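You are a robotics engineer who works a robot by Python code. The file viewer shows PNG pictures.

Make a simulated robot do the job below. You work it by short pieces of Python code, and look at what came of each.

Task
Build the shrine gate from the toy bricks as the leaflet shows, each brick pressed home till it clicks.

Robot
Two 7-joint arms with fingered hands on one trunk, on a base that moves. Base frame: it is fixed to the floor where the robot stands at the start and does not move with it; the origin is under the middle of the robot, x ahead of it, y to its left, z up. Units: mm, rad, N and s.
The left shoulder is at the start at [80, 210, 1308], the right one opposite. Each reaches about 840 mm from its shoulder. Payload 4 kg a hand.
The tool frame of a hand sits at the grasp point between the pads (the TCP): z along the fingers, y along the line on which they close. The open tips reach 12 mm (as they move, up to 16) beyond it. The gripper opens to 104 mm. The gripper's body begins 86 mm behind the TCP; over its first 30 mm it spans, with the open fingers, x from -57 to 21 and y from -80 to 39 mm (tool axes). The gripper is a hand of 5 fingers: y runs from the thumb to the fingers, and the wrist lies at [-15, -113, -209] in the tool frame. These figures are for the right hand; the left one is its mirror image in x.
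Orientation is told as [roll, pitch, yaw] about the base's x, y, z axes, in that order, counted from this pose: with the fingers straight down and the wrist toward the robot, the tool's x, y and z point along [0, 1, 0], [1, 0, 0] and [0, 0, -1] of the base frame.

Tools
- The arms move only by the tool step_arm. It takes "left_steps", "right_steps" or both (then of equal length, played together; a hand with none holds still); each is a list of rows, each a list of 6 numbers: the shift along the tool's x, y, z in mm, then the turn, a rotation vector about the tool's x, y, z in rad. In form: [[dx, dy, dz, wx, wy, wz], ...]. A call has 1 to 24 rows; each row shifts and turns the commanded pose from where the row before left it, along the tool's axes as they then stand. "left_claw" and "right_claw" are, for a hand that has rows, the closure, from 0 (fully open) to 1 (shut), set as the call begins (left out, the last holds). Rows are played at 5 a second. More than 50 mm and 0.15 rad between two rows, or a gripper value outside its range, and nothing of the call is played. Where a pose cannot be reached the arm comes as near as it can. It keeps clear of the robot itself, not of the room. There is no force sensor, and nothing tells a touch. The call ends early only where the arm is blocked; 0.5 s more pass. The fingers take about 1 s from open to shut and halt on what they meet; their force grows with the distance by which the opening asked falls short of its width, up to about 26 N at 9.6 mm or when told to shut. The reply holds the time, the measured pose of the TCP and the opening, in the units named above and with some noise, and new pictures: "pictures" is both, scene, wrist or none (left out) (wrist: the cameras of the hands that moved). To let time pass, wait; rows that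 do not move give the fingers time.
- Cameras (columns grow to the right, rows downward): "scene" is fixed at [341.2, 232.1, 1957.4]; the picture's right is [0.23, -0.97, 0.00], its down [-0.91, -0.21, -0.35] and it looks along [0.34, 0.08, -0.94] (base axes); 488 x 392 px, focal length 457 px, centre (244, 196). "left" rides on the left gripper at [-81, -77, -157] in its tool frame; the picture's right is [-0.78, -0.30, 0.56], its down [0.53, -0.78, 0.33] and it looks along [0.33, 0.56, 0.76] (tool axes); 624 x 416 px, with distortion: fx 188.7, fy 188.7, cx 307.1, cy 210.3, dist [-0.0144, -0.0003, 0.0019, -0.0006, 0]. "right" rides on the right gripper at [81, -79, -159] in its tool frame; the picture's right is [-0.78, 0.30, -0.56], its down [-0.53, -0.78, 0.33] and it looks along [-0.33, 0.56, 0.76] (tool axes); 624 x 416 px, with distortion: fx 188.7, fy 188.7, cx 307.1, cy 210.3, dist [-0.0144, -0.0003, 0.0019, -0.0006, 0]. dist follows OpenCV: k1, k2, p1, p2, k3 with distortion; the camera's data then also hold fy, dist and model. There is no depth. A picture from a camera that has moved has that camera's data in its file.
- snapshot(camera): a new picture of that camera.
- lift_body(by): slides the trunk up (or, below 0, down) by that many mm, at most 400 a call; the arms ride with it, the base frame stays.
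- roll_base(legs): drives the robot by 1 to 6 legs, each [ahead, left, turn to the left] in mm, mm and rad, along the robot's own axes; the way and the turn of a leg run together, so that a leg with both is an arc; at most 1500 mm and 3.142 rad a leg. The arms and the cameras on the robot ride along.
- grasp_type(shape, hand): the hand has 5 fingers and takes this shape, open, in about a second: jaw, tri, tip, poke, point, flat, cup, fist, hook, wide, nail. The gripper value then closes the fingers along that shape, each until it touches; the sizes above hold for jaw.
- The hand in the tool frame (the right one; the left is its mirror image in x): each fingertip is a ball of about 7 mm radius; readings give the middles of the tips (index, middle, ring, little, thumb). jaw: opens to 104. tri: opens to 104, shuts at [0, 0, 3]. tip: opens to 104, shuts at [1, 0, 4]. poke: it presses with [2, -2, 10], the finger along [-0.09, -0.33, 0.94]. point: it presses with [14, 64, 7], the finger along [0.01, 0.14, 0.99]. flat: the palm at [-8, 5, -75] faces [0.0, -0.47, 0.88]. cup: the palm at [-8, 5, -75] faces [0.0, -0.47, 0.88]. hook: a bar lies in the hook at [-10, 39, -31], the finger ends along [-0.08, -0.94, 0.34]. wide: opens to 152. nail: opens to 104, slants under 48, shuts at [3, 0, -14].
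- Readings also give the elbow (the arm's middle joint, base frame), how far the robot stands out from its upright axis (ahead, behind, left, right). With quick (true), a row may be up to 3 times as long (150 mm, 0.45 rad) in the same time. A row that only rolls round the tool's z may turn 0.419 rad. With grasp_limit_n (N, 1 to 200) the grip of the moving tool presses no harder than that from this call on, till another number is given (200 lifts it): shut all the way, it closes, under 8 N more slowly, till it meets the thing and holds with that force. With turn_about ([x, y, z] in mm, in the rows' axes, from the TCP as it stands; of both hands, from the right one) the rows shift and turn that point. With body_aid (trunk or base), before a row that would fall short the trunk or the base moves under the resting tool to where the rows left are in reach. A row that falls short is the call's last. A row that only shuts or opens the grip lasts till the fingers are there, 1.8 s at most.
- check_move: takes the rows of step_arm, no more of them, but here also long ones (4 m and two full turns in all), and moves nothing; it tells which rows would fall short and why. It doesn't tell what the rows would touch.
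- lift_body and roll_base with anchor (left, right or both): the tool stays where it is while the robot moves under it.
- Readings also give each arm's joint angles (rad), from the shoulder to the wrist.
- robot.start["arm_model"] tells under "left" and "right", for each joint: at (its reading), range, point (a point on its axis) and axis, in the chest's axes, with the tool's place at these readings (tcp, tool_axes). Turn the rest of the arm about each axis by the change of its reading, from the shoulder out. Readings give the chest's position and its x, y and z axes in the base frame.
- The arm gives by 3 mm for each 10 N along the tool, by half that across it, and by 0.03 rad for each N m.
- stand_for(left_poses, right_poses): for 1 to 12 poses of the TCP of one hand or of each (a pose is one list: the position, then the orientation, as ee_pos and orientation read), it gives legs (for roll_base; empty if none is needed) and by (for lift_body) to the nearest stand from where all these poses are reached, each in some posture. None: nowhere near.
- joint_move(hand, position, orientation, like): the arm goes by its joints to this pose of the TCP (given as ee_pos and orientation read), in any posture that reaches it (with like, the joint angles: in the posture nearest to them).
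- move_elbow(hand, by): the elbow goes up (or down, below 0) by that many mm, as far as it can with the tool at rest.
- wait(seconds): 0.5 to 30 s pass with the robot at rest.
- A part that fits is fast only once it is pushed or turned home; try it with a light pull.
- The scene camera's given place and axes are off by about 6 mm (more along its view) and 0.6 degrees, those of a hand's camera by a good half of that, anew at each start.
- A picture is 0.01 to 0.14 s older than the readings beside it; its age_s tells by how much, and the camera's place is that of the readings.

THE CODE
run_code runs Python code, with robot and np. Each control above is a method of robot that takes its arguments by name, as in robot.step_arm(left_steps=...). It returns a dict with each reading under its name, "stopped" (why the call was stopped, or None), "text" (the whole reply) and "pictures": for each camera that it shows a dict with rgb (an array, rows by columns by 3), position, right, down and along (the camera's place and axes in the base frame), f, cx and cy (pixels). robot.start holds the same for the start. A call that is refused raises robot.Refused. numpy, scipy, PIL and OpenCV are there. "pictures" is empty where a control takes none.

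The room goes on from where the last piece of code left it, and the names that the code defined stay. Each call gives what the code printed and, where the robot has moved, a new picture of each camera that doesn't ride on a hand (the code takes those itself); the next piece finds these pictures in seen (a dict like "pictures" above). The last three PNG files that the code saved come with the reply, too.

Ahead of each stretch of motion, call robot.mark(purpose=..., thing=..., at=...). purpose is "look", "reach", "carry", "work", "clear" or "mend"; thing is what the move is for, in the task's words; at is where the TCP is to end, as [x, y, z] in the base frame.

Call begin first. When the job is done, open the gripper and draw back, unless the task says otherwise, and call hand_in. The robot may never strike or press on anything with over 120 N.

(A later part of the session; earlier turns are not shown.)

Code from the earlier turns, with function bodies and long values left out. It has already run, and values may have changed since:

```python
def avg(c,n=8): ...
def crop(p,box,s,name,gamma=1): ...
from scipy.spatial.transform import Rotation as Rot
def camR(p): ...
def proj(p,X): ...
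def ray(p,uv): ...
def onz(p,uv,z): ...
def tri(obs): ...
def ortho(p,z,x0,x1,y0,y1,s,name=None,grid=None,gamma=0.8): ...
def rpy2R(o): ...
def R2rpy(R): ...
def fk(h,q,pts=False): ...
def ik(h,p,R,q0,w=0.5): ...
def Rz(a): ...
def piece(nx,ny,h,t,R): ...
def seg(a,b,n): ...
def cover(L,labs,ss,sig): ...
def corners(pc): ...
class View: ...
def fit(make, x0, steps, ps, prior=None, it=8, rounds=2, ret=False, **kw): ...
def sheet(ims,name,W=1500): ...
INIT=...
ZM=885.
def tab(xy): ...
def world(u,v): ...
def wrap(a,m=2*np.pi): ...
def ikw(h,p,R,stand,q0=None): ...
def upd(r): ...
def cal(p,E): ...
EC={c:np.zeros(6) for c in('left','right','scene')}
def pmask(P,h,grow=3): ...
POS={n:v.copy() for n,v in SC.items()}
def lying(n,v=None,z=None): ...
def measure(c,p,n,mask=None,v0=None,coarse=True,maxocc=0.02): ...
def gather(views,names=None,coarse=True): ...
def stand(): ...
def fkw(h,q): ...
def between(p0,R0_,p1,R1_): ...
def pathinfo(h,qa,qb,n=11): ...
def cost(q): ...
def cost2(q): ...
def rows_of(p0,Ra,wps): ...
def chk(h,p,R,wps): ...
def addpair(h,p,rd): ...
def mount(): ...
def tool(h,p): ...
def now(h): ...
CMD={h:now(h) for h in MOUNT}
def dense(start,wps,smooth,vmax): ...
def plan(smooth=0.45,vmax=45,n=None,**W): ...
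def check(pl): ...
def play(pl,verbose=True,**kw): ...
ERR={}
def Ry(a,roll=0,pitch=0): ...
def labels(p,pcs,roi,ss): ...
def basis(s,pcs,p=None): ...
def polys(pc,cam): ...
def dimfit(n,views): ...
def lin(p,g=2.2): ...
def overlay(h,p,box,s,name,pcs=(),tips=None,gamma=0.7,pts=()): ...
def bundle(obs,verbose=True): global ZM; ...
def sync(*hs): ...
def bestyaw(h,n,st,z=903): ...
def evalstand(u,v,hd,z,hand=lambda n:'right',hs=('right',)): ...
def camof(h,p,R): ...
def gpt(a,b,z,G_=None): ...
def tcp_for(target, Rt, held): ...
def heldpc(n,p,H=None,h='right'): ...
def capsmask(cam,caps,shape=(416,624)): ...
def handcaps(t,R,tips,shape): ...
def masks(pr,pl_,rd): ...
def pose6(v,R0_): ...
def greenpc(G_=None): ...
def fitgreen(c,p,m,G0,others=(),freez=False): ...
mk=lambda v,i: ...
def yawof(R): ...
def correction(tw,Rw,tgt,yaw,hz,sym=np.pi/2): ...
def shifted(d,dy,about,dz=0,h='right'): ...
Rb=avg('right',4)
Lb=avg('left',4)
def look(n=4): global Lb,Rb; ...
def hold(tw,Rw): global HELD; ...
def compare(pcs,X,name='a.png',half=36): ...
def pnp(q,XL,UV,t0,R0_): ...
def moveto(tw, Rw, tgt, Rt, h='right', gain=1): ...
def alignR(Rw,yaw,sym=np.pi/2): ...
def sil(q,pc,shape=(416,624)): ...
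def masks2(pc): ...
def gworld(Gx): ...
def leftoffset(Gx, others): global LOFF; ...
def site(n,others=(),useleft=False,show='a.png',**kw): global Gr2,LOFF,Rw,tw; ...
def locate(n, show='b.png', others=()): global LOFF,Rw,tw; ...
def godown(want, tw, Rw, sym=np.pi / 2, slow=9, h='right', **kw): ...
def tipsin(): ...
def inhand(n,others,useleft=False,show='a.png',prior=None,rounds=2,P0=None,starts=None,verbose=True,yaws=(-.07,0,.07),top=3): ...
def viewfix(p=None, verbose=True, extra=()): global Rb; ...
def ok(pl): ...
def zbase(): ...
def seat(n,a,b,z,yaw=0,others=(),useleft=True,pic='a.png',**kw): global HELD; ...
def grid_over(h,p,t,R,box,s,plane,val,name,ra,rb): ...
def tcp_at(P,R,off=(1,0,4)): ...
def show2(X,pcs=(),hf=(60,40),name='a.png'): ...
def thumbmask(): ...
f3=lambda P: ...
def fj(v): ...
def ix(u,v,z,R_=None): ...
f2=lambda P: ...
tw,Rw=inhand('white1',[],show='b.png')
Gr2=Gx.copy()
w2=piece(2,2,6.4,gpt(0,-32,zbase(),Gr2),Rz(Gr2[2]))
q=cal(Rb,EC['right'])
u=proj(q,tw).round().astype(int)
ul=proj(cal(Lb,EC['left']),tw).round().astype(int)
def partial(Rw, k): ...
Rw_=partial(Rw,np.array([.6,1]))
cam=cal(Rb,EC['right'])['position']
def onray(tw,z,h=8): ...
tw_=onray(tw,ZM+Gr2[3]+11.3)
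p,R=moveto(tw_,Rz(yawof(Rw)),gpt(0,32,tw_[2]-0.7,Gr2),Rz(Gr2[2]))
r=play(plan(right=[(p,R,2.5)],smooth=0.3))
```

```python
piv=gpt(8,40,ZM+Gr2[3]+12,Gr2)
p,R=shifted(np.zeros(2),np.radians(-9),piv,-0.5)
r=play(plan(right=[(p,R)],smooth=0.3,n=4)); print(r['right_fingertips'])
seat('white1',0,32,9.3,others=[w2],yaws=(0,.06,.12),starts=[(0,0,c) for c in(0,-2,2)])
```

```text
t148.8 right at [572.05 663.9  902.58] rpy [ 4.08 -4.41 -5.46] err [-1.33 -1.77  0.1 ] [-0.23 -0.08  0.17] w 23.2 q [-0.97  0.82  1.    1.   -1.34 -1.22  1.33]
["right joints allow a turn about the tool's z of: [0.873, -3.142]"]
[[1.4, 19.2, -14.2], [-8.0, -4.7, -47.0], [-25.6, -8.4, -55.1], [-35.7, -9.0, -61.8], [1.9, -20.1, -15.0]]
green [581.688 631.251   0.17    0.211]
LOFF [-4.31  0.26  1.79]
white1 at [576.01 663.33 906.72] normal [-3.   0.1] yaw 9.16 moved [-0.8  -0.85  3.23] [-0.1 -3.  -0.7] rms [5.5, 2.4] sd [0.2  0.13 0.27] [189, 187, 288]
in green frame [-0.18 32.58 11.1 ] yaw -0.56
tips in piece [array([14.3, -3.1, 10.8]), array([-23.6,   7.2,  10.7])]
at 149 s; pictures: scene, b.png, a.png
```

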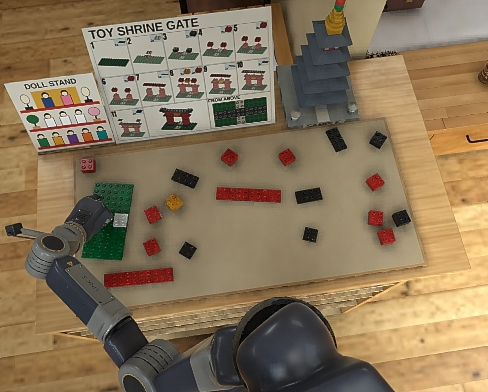

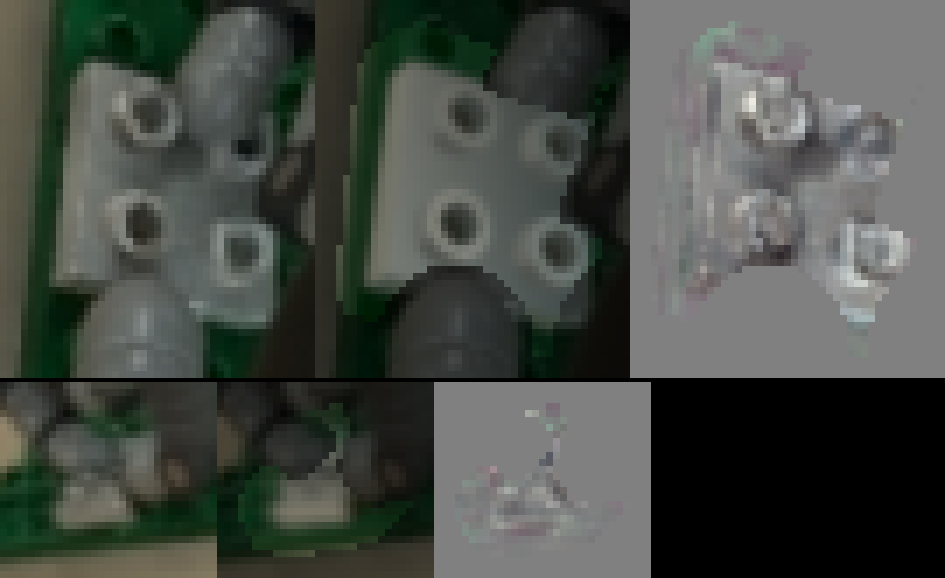

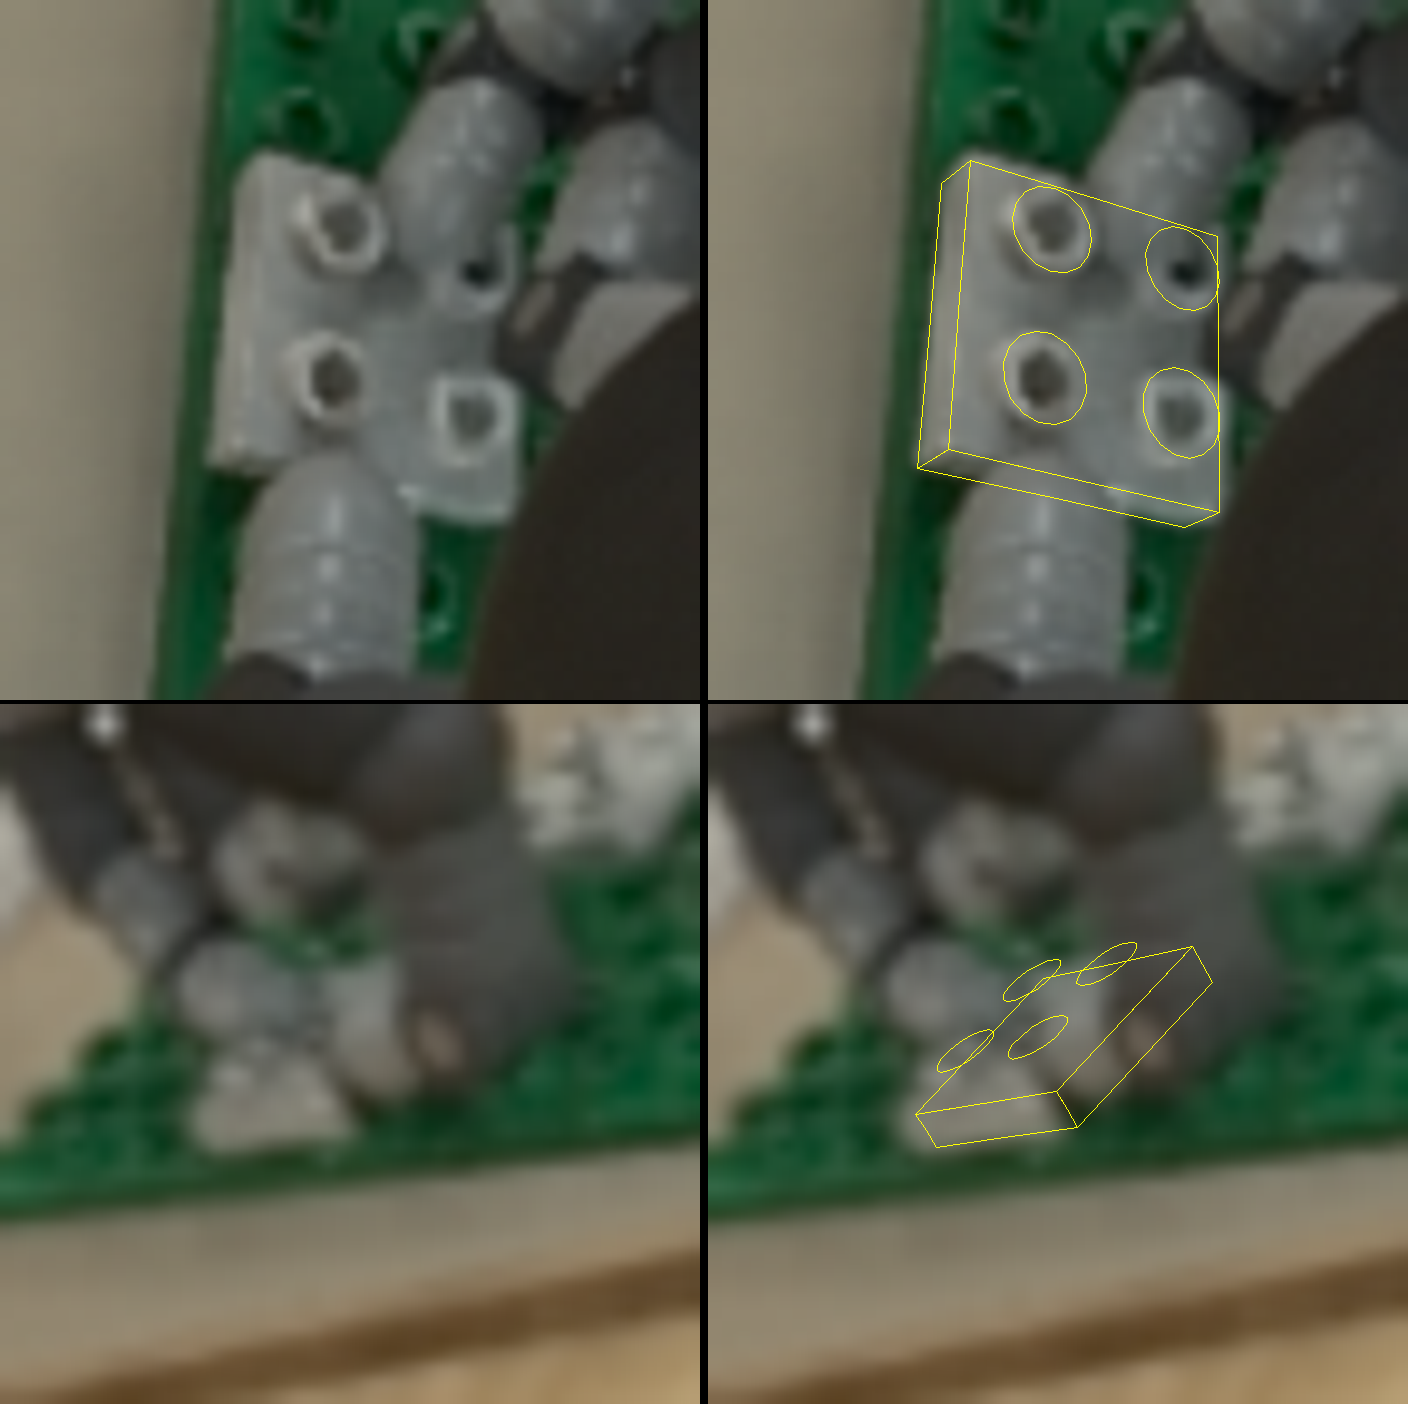

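```python
p,R=CMD['right']
r=play({'right':[(p+[0,0,-1],R),(p+[0,0,-2],R)]},verbose=False)
p,R=CMD['right']; t,Rt_=now('right'); dcmd=p-t
Rk=Ry(np.radians(10))
POKE=np.array([2,-2,10.])
hv=gpt(0,32,zbase()+2.9+6.4+16,Gr2)-Rk@POKE+dcmd
robot.mark(purpose='work',thing='white 2x2 plate: press it home',at=(hv-[0,0,22]).round().tolist())
CMD0=CMD['right']; CMD['right']=(p+[0,0,8],R); rest=plan(right=[(hv,Rk,14)],smooth=0.3)['right']; CMD['right']=CMD0
r=play({'right':[(p,R),(p,R),(p+[0,0,2],R),(p+[0,0,8],R)]+rest},right_claw=0.6)
r=upd(robot.grasp_type(shape='poke',hand='right')); print(r['right_fingertips'])
look(); t,R=tool('right',Rb)
w1p=piece(2,2,6.4,gpt(0,32,zbase()+2.9,Gr2),Rz(Gr2[2]))
m=thumbmask(); m[:270]=True
Gr2,V=fitgreen('right',Rb,m,Gr2[:3],[w2,w1p],True); print(Gr2.round(3))
w1p=piece(2,2,6.4,gpt(0,32,zbase()+2.9,Gr2),Rz(Gr2[2]))
show2(w1p['t'],[w1p],(45,25))
```

```text
["right joints allow a turn about the tool's z of: [0.873, -3.142]"]
t151.8 right at [578.98 660.78 934.18] rpy [ 0.14  0.08 10.27] err [-0.76 -2.41 -1.46] [0.13 0.1  0.27] w 42.0 q [-0.97  0.84  1.02  1.18 -1.16 -1.21  0.84]
["right joints allow a turn about the tool's z of: [1.047, -2.793]"]
[[2.4, 6.9, 4.3], [-9.3, -3.8, -44.1], [-24.3, -7.0, -51.9], [-37.8, -9.4, -55.6], [10.0, 0.7, -39.2]]
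[582.382 630.894   0.171  -1.588]
at 153 s; pictures: scene, a.png
```

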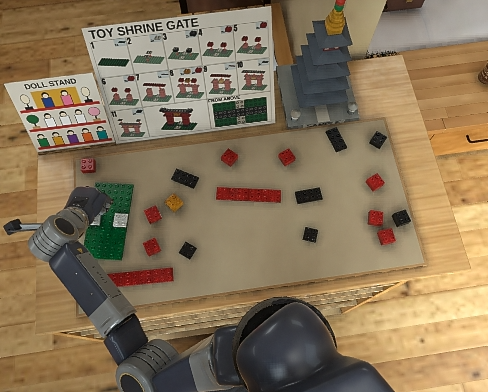

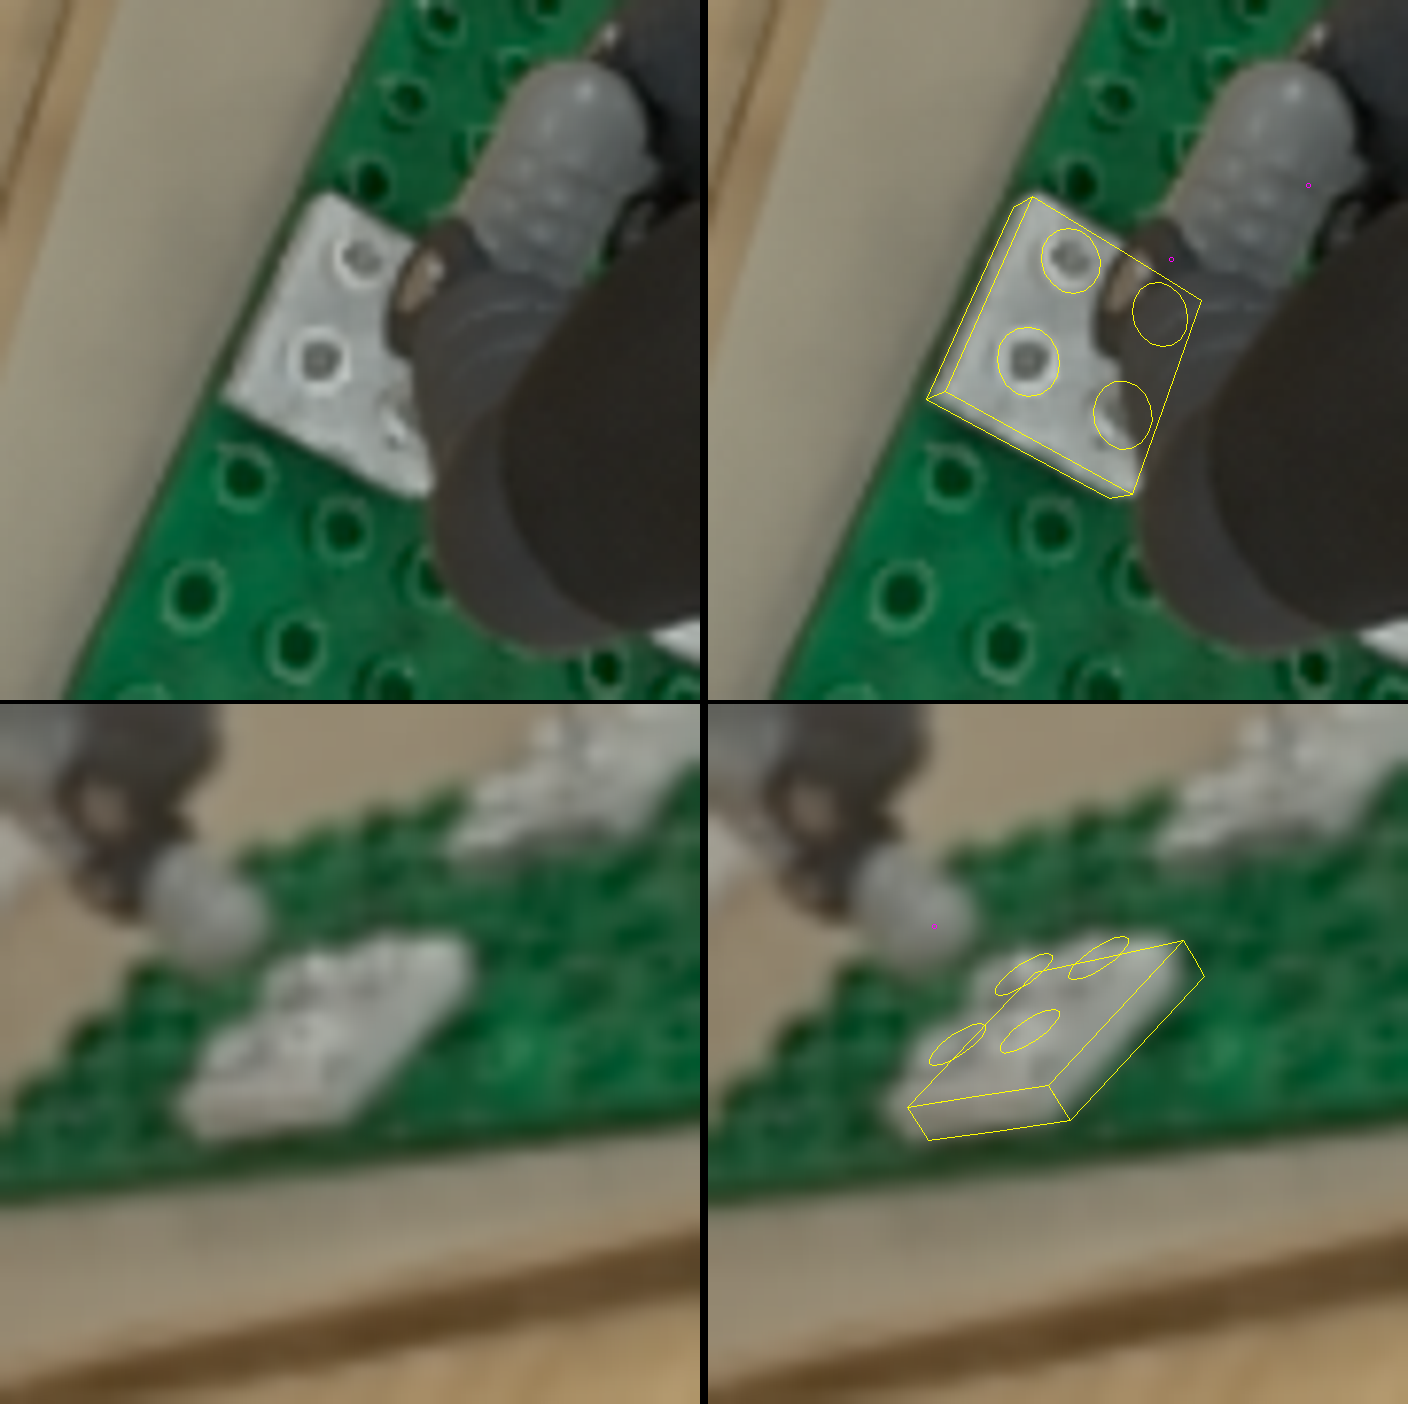

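```python
t,R=tool('right',Rb); dcmd=CMD['right'][0]-t; Rk=CMD['right'][1]
tip=np.array([2.4,4.5,4.0])
pk=gpt(0,32,zbase()+2.9+6.4+7+4,Gr2)-R@tip+dcmd
r=play(plan(right=[(pk,Rk,6)],smooth=0.3)); print(r['right_fingertips'],r['right_grip_width'])
look(); m=thumbmask(); m[:270]=True
Gr2,V=fitgreen('right',Rb,m,Gr2[:3],[w2,w1p],True); print(Gr2.round(3))
def ing(X): return (Rz(-Gr2[2])@(X-gworld(Gr2)['t'])).round(2)
t,R=tool('right',Rb); print(ing(t+R@np.array(r['right_fingertips'][0])))
w1p=piece(2,2,6.4,gpt(0,32,zbase()+2.9,Gr2),Rz(Gr2[2]))
show2(w1p['t'],[w1p],(45,25))
```

```text
t154.5 right at [572.26 657.91 925.63] rpy [ 0.07  0.05 10.16] err [-1.64 -3.9  -0.64] [0.06 0.06 0.16] w 0.0 q [-0.98  0.82  1.03  1.17 -1.15 -1.2   0.86]
["right joints allow a turn about the tool's z of: [1.047, -2.793]"]
[[2.1, 0.5, 2.5], [-9.1, -4.0, -47.0], [-25.3, -6.9, -55.0], [-37.2, -8.7, -61.6], [6.2, -3.1, -40.9]] 0.0
[581.14  629.956   0.171  -0.482]
[-3.52 31.17 28.2 ]
at 155 s; pictures: scene, a.png
```

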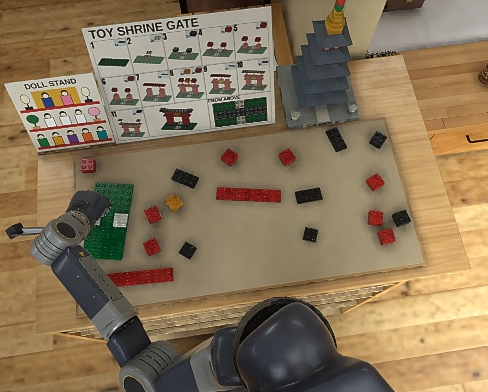

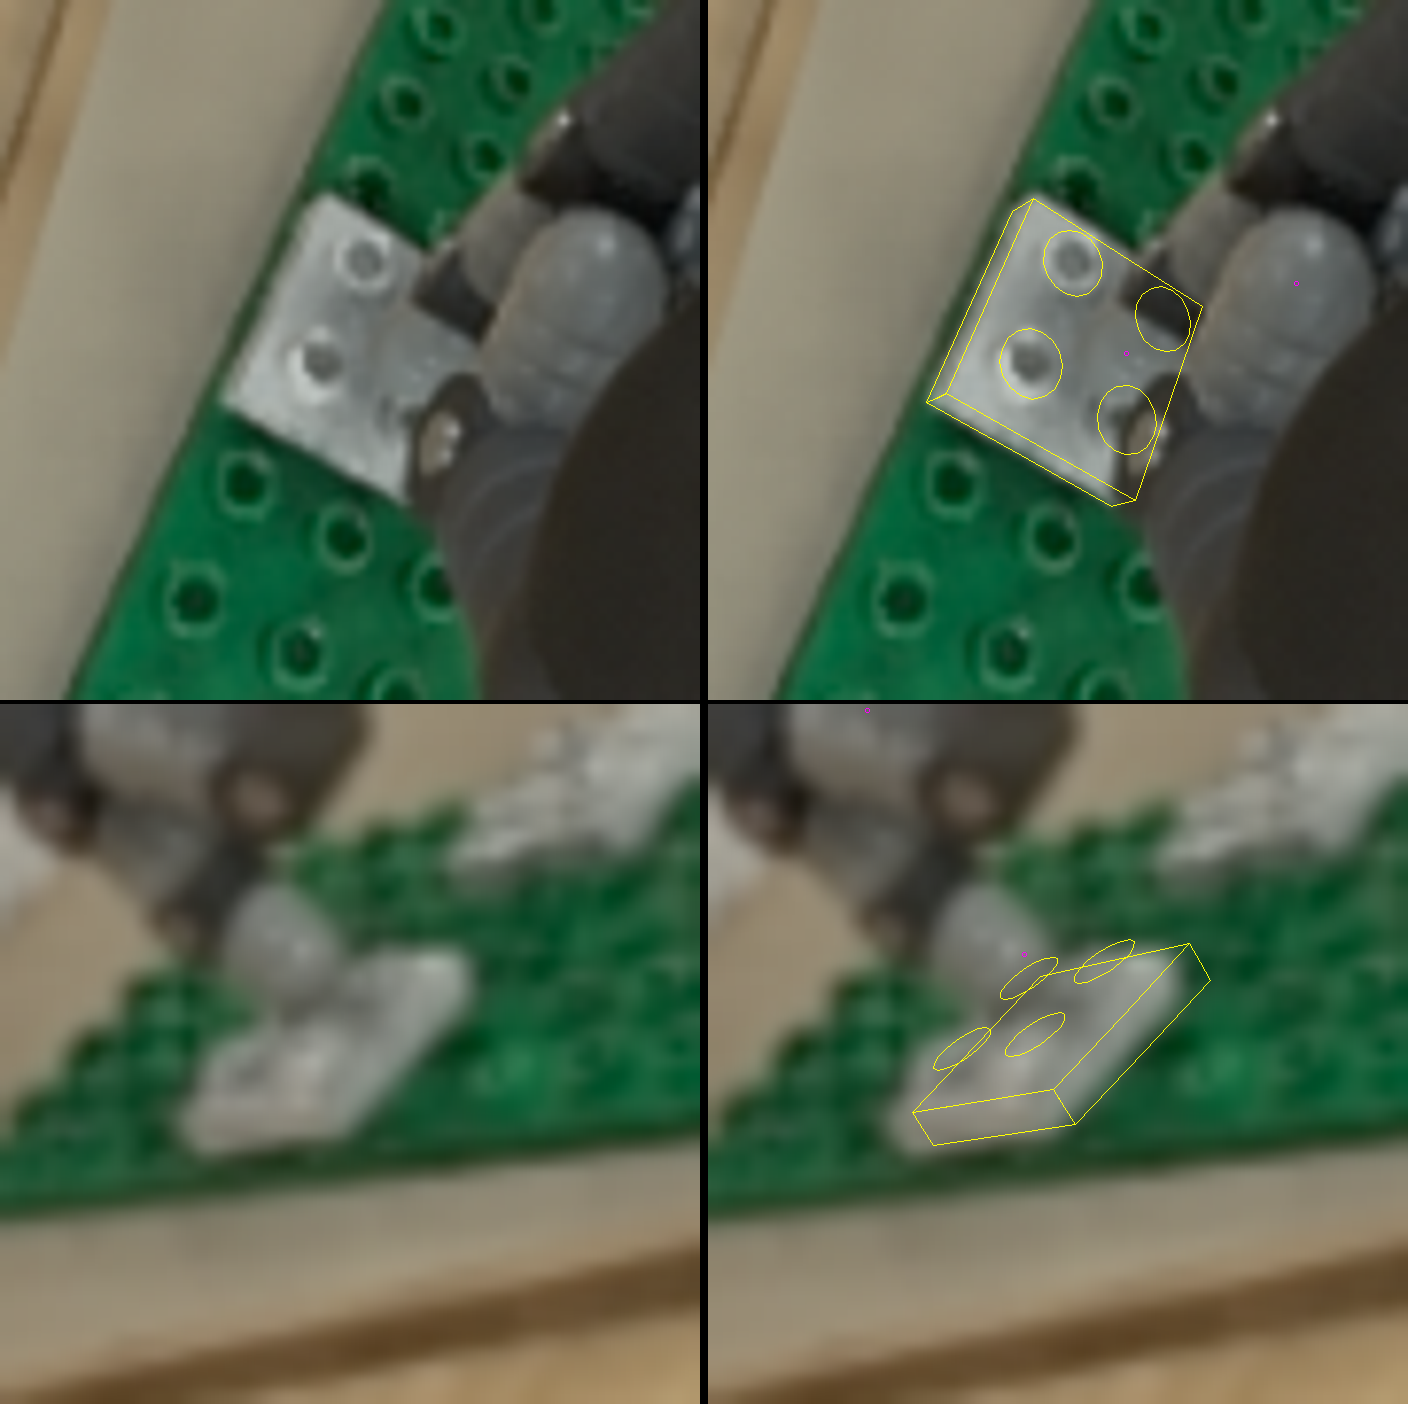

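```python
p,R=CMD['right']; e0=ERR['right'][0].copy(); z0=ing(tool('right',Rb)[0])[2]
d=Rz(Gr2[2])@np.array([3.5,.8,0])
r=play({'right':[(p+d+[0,0,-2],R)]+[(p+d+[0,0,-k],R) for k in (5.5,9,12.5,15.5,17)]}); print(r['right_fingertips'])
look(); m=thumbmask(); m[:270]=True
Gr2,V=fitgreen('right',Rb,m,Gr2[:3],[w2,w1p],True); print(Gr2.round(3))
t,R=tool('right',Rb); print(ing(t+R@np.array(r['right_fingertips'][0])),'went down',z0-ing(t)[2])
w1p=piece(2,2,6.4,gpt(0,32,zbase(),Gr2),Rz(Gr2[2]))
show2(w1p['t'],[w1p],(45,25))
```

```text
t156.0 right at [578.29 661.84 914.56] rpy [ 0.45 -0.58 10.15] err [ 1.07 -1.35  5.3 ] [ 0.54 -0.49  0.15] w 0.0 q [-0.97  0.82  1.05  1.13 -1.17 -1.15  0.89]
["right joints allow a turn about the tool's z of: [1.047, -2.618]"]
[[2.0, -1.1, 3.3], [-9.1, -4.0, -47.0], [-25.3, -6.9, -55.0], [-37.2, -8.7, -61.6], [6.2, -3.1, -40.9]]
[582.883 631.805   0.17   -1.934]
[-0.53 32.4  17.79] went down 9.620000000000001
at 156 s; pictures: scene, a.png
```

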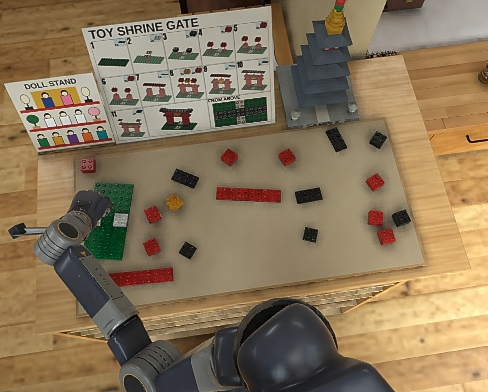

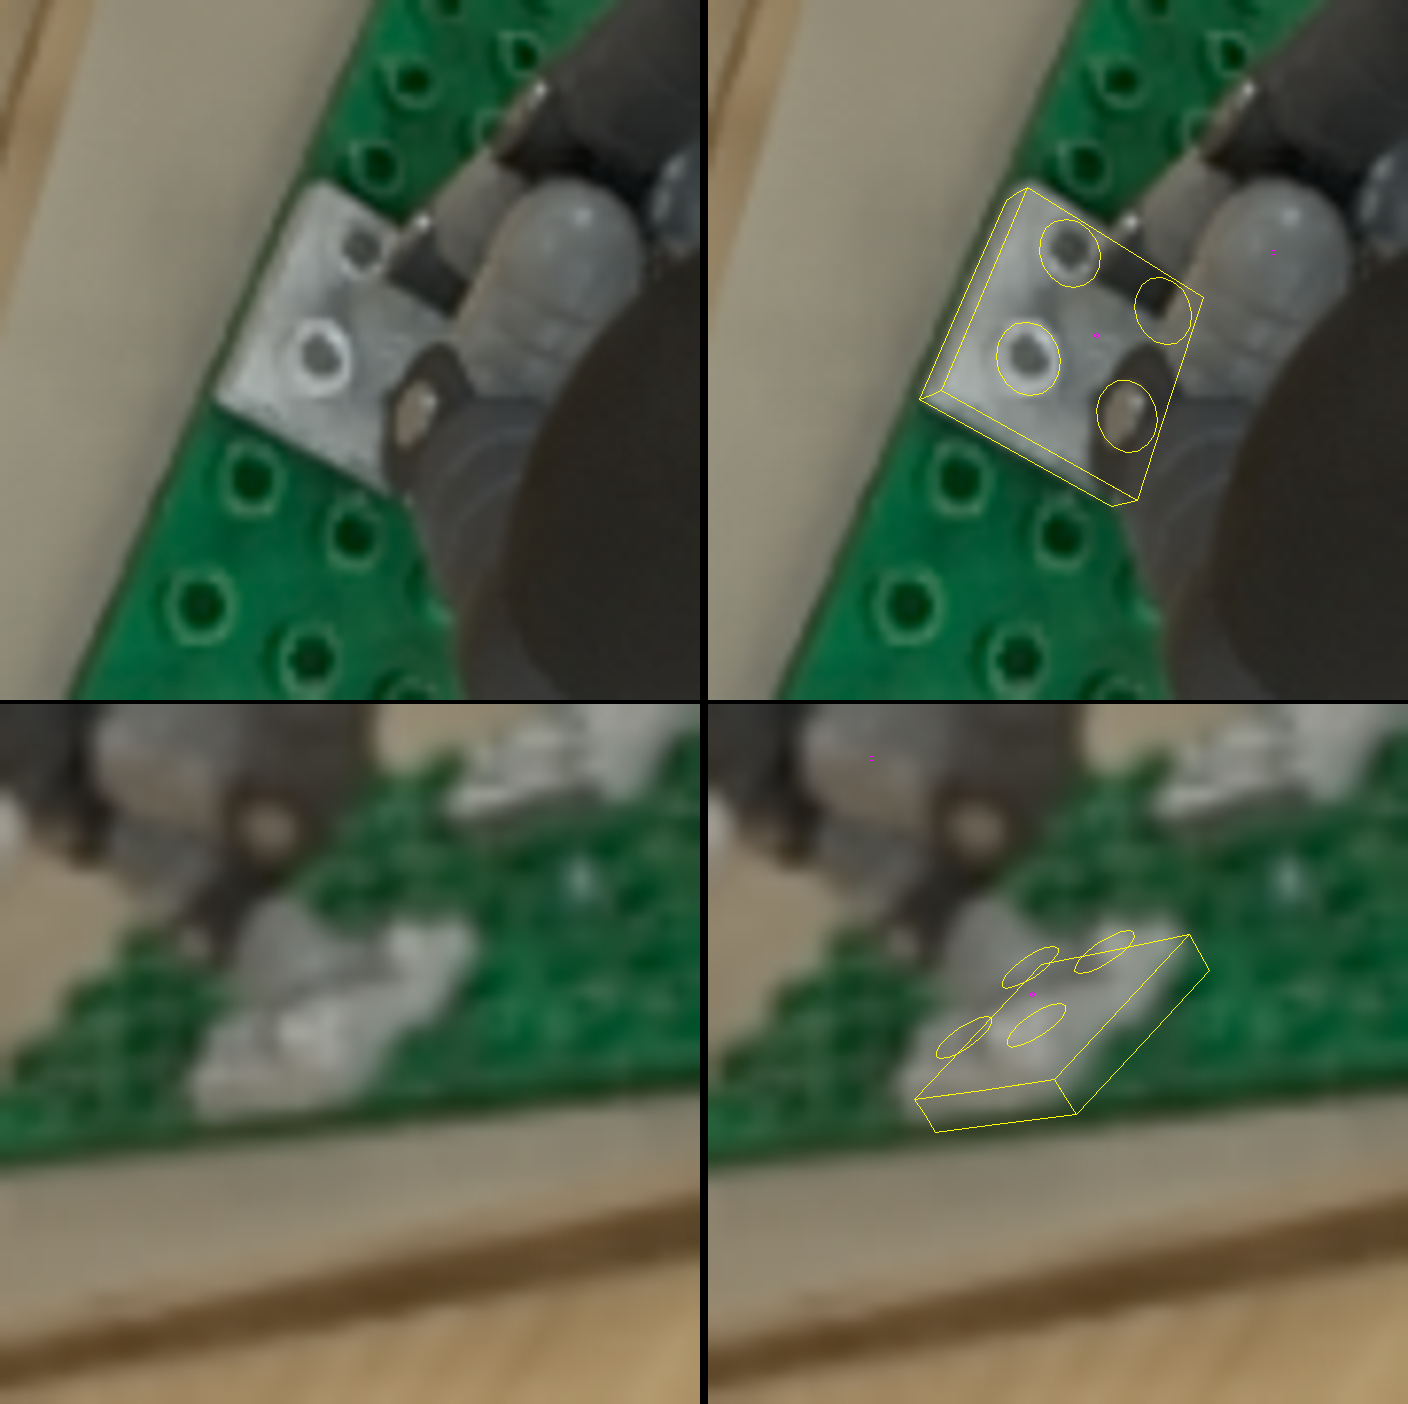

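```python
p,R=CMD['right']; d=Rz(Gr2[2])@np.array([0,-64,0])
robot.mark(purpose='work',thing='other white 2x2 plate: press it home',at=(p+d).round().tolist())
pl=plan(right=[(p+[0,0,21],R,12),(p+d+[0,0,21],R,30),(p+d+[0,0,13],R,8)],smooth=0.3)
r=play(pl)
look(); w1p=piece(2,2,6.4,gpt(0,32,zbase(),Gr2),Rz(Gr2[2])); w2=piece(2,2,6.4,gpt(0,-32,zbase(),Gr2),Rz(Gr2[2]))
m=thumbmask()
Gr2,V=fitgreen('right',Rb,m,Gr2[:3],[w2,w1p],True); print(Gr2.round(3))
t,R=tool('right',Rb); print(ing(t+R@np.array(r['right_fingertips'][0]))); z0=ing(t)[2]
w1p=piece(2,2,6.4,gpt(0,32,zbase(),Gr2),Rz(Gr2[2])); w2=piece(2,2,6.4,gpt(0,-32,zbase(),Gr2),Rz(Gr2[2]))
for pc in (w1p,w2):
    LOFF=np.zeros(3); a,b=inhand('white1',[gworld(Gr2)],show=None,P0=pc,prior=[.2,.2,3,.01,.01,.005],starts=[(0,0,c) for c in(0,-1.5,-3)],yaws=(0,)); print(ing(a))
show2(gpt(0,0,zbase(),Gr2),[w1p,w2],(75,30))
```

```text
t157.6 right at [586.54 599.11 921.23] rpy [ 0.16  0.03 10.13] err [-1.51 -1.01 -1.03] [0.15 0.06 0.13] w 0.0 q [-1.08  0.68  1.12  1.42 -1.02 -1.22  0.73]
["right joints allow a turn about the tool's z of: [1.92, -3.491]"]
[582.082 632.218   0.169   0.144]
[ -1.38 -31.48  22.48]
white1 at [576.77 663.78 902.49] normal [-1.6  0.4] yaw 9.98 moved [0.06 0.02 0.54] [-0.4 -1.6  0.3] rms [5.9] sd [0.07 0.05 0.14] [340, 340, 339]
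[ 0.06 32.01  6.94]
white1 at [587.6  600.86 902.66] normal [-0.3  0. ] yaw 9.71 moved [0.15 0.18 0.71] [-0.  -0.3  0. ] rms [5.9] sd [0.14 0.11 0.26] [285, 281, 287]
[  0.18 -31.84   7.11]
at 158 s; pictures: scene, a.png
```

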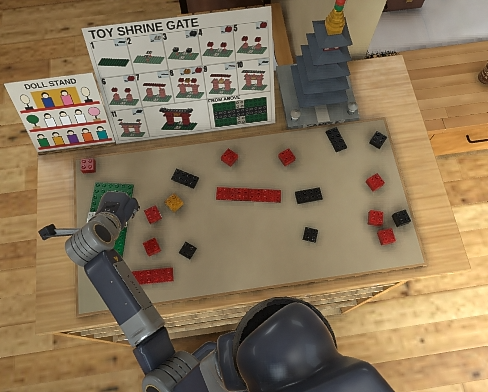

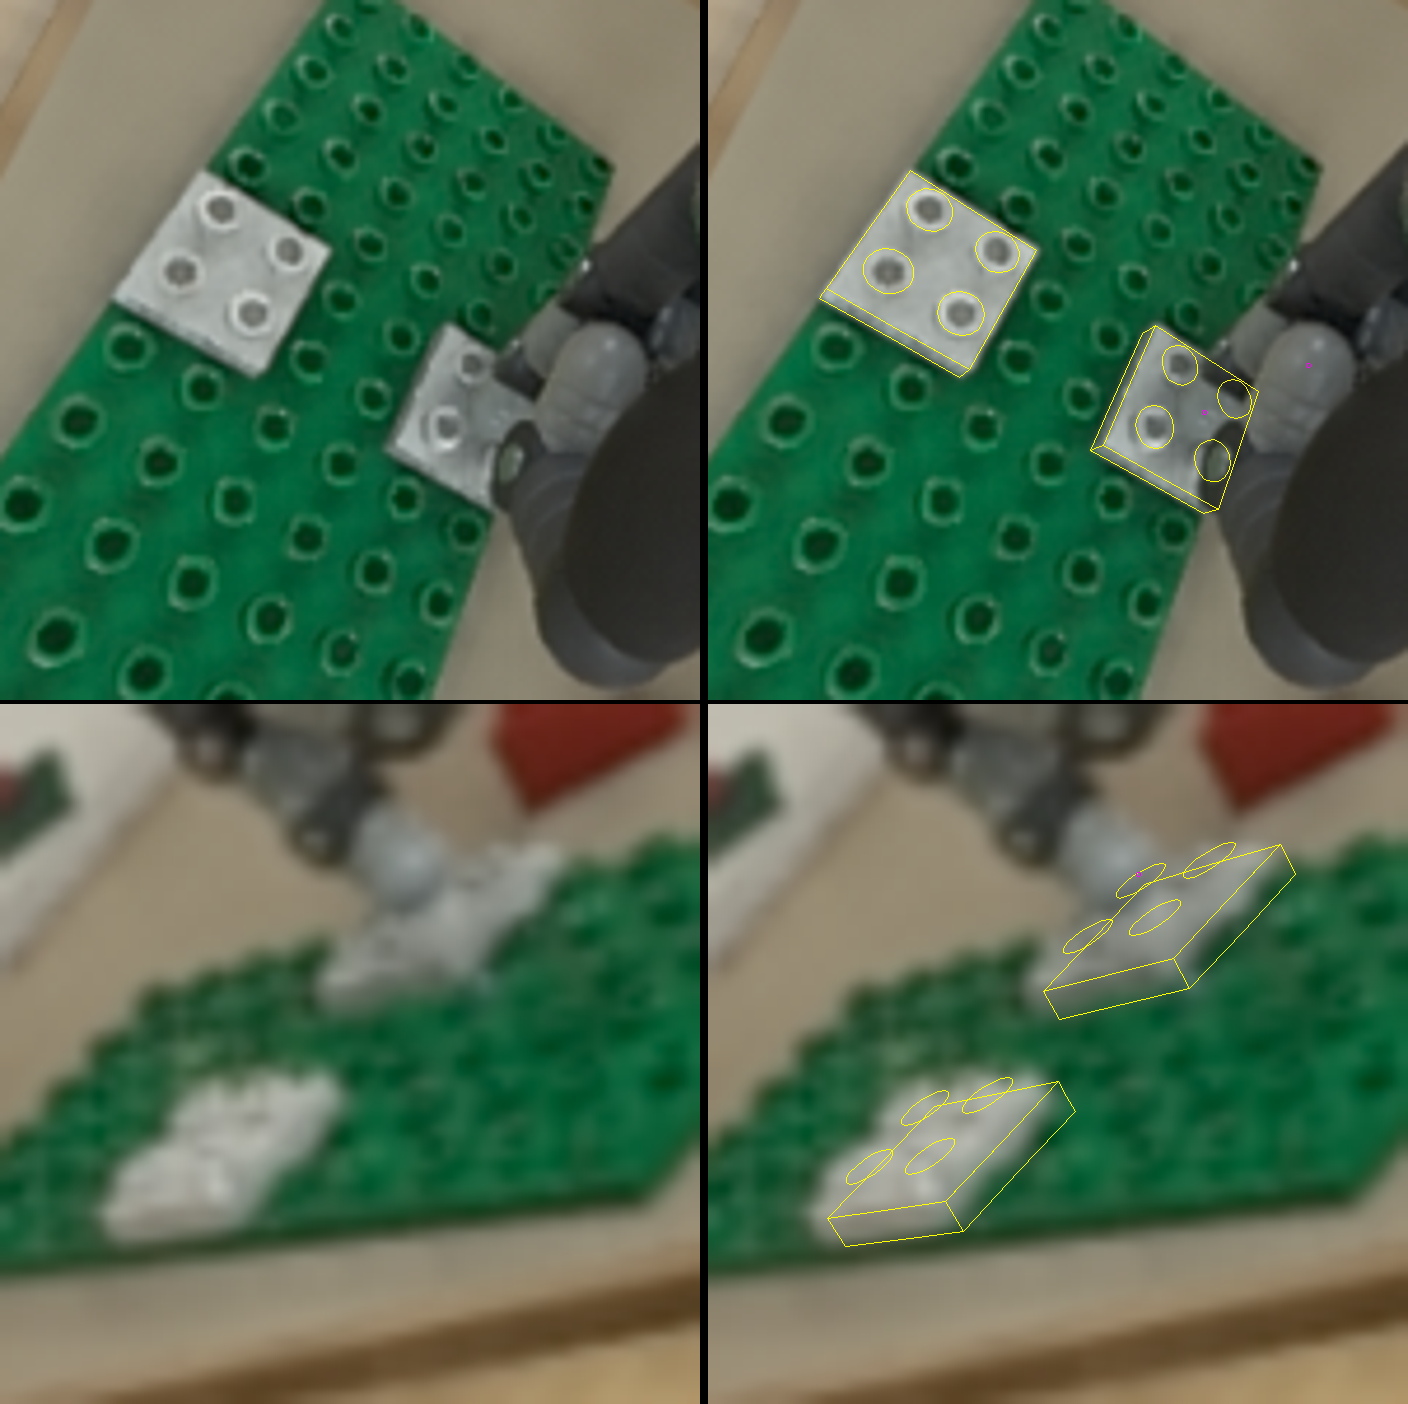

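```python
p,R=CMD['right']; d=Rz(Gr2[2])@np.array([1.4,-.5,0])
r=play({'right':[(p+d+[0,0,-k],R) for k in (2.5,6,9.5,12)]}); print(r['right_fingertips'][0])
Rb=avg('right',3); Gx,V=fitgreen('right',Rb,thumbmask(),Gr2[:3],[w2,w1p],True); Gr2=Gx
t,R=tool('right',Rb); print('ball',ing(t+R@np.array(r['right_fingertips'][0])),'went down',z0-ing(t)[2])
BUILT=[('white1',0,32,6.4,0),('white2',0,-32,6.4,0)]
def built(Gx=None):
    Gx=Gr2 if Gx is None else Gx
    return [piece(*INIT[n][:3],gpt(a,b,ZM+Gx[3]+z,Gx),Rz(Gx[2]+y)) for n,a,b,z,y in BUILT]
n='blkB1'; yb=np.radians(-22.5); yb=yb+wrap(POS[n][2]-yb,np.pi/2); Rg_=Ry(yb)
GRIP=np.array([-0.5,-0.5,17.0])   # underside of the brick in the tool frame
pg=np.r_[POS[n][:2],ZM]-Rg_@GRIP
robot.mark(purpose='reach',thing='black 2x2 brick',at=pg.round().tolist())
p,R=CMD['right']
r=play(plan(right=[(p+[0,0,22],R,14),(p+[8,-12,62],R,30)],smooth=0.3),verbose=False)
r=upd(robot.grasp_type(shape='tri',hand='right'))
pl=plan(right=[(np.r_[(CMD['right'][0][:2]+pg[:2])/2+[20,10],ZM+85],Ry(np.radians(-5))),(pg+[-8,12,50],Rg_),(pg+[0,0,24],Rg_,20)]); print(ok(pl),len(pl['right']))
```

```text
t158.9 right at [590.82 598.66 917.97] rpy [ 0.54 -0.68 10.17] err [ 1.31 -1.2   7.7 ] [ 0.65 -0.57  0.17] w 0.0 q [-1.08  0.68  1.14  1.41 -1.03 -1.18  0.73]
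["right joints allow a turn about the tool's z of: [1.745, -3.316]"]
[2.2, -3.5, 2.7]
ball [ -1.85 -31.03  20.22] went down 2.7399999999999984
["right joints allow a turn about the tool's z of: [2.269, -2.443]"]
every row is in reach 18
at 161 s; pictures: scene
```

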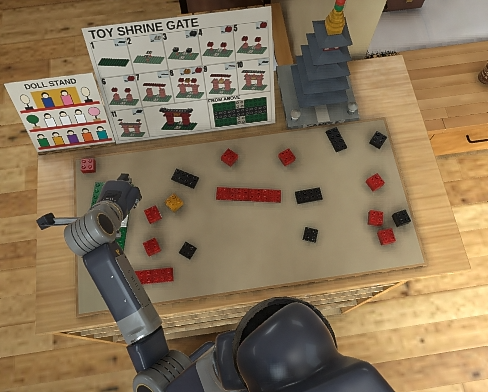

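```python
look(); Gr2,V=fitgreen('right',Rb,thumbmask(),Gr2[:3],built(),True); print(Gr2.round(3))
for pc in built():
    LOFF=np.zeros(3); a,b=inhand('white1',[gworld(Gr2)],show=None,P0=pc,prior=[.2,.2,3,.01,.01,.005],starts=[(0,0,c) for c in(0,-1.5,-3)],yaws=(0,),verbose=False); print(ing(a))
show2(gpt(0,0,zbase(),Gr2),built(),(60,30),'c.png')
r=play(pl,right_claw=0.52,grasp_limit_n=8); print(r['right_fingertips'])
look(); tw,Rw=locate(n); tipsin(); show2(tw,[piece(*INIT[n][:3],tw,Rw)],(60,30))
```

```text
[583.574 632.012   0.169   0.47 ]
[-0.41 31.99  8.22]
[  0.14 -31.81   6.83]
t166.3 right at [946.86  25.01 931.91] rpy [  0.12   0.23 -22.82] err [-0.32 -0.43 -4.5 ] [ 0.2   0.17 -0.05] w 49.1 q [ 0.74  0.99  1.1   0.94 -0.65 -0.93 -0.31]
["right joints allow a turn about the tool's z of: [1.222, -1.222]"]
[[9.1, 31.6, 4.0], [-7.3, 32.1, 4.0], [-25.3, -6.9, -55.0], [-35.7, -9.2, -61.7], [0.0, -33.5, 3.0]]
blkB1 at [943.83  25.89 894.01] normal [ 0.  -0.1] yaw 68.40 moved [-2.7   0.71 -1.4 ] [0.1 0.  1.2] rms [2.5] sd [0.08 0.17 0.28] [199, 205, 202]
in tool [-0.45 -2.98 37.92]
tips in piece [array([  8.8, -34.9,  33.8]), array([ -7.6, -35. ,  33.8]), array([ 1.1, 30.4, 35. ])]
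at 166 s; pictures: scene, c.png, b.png, a.png
```

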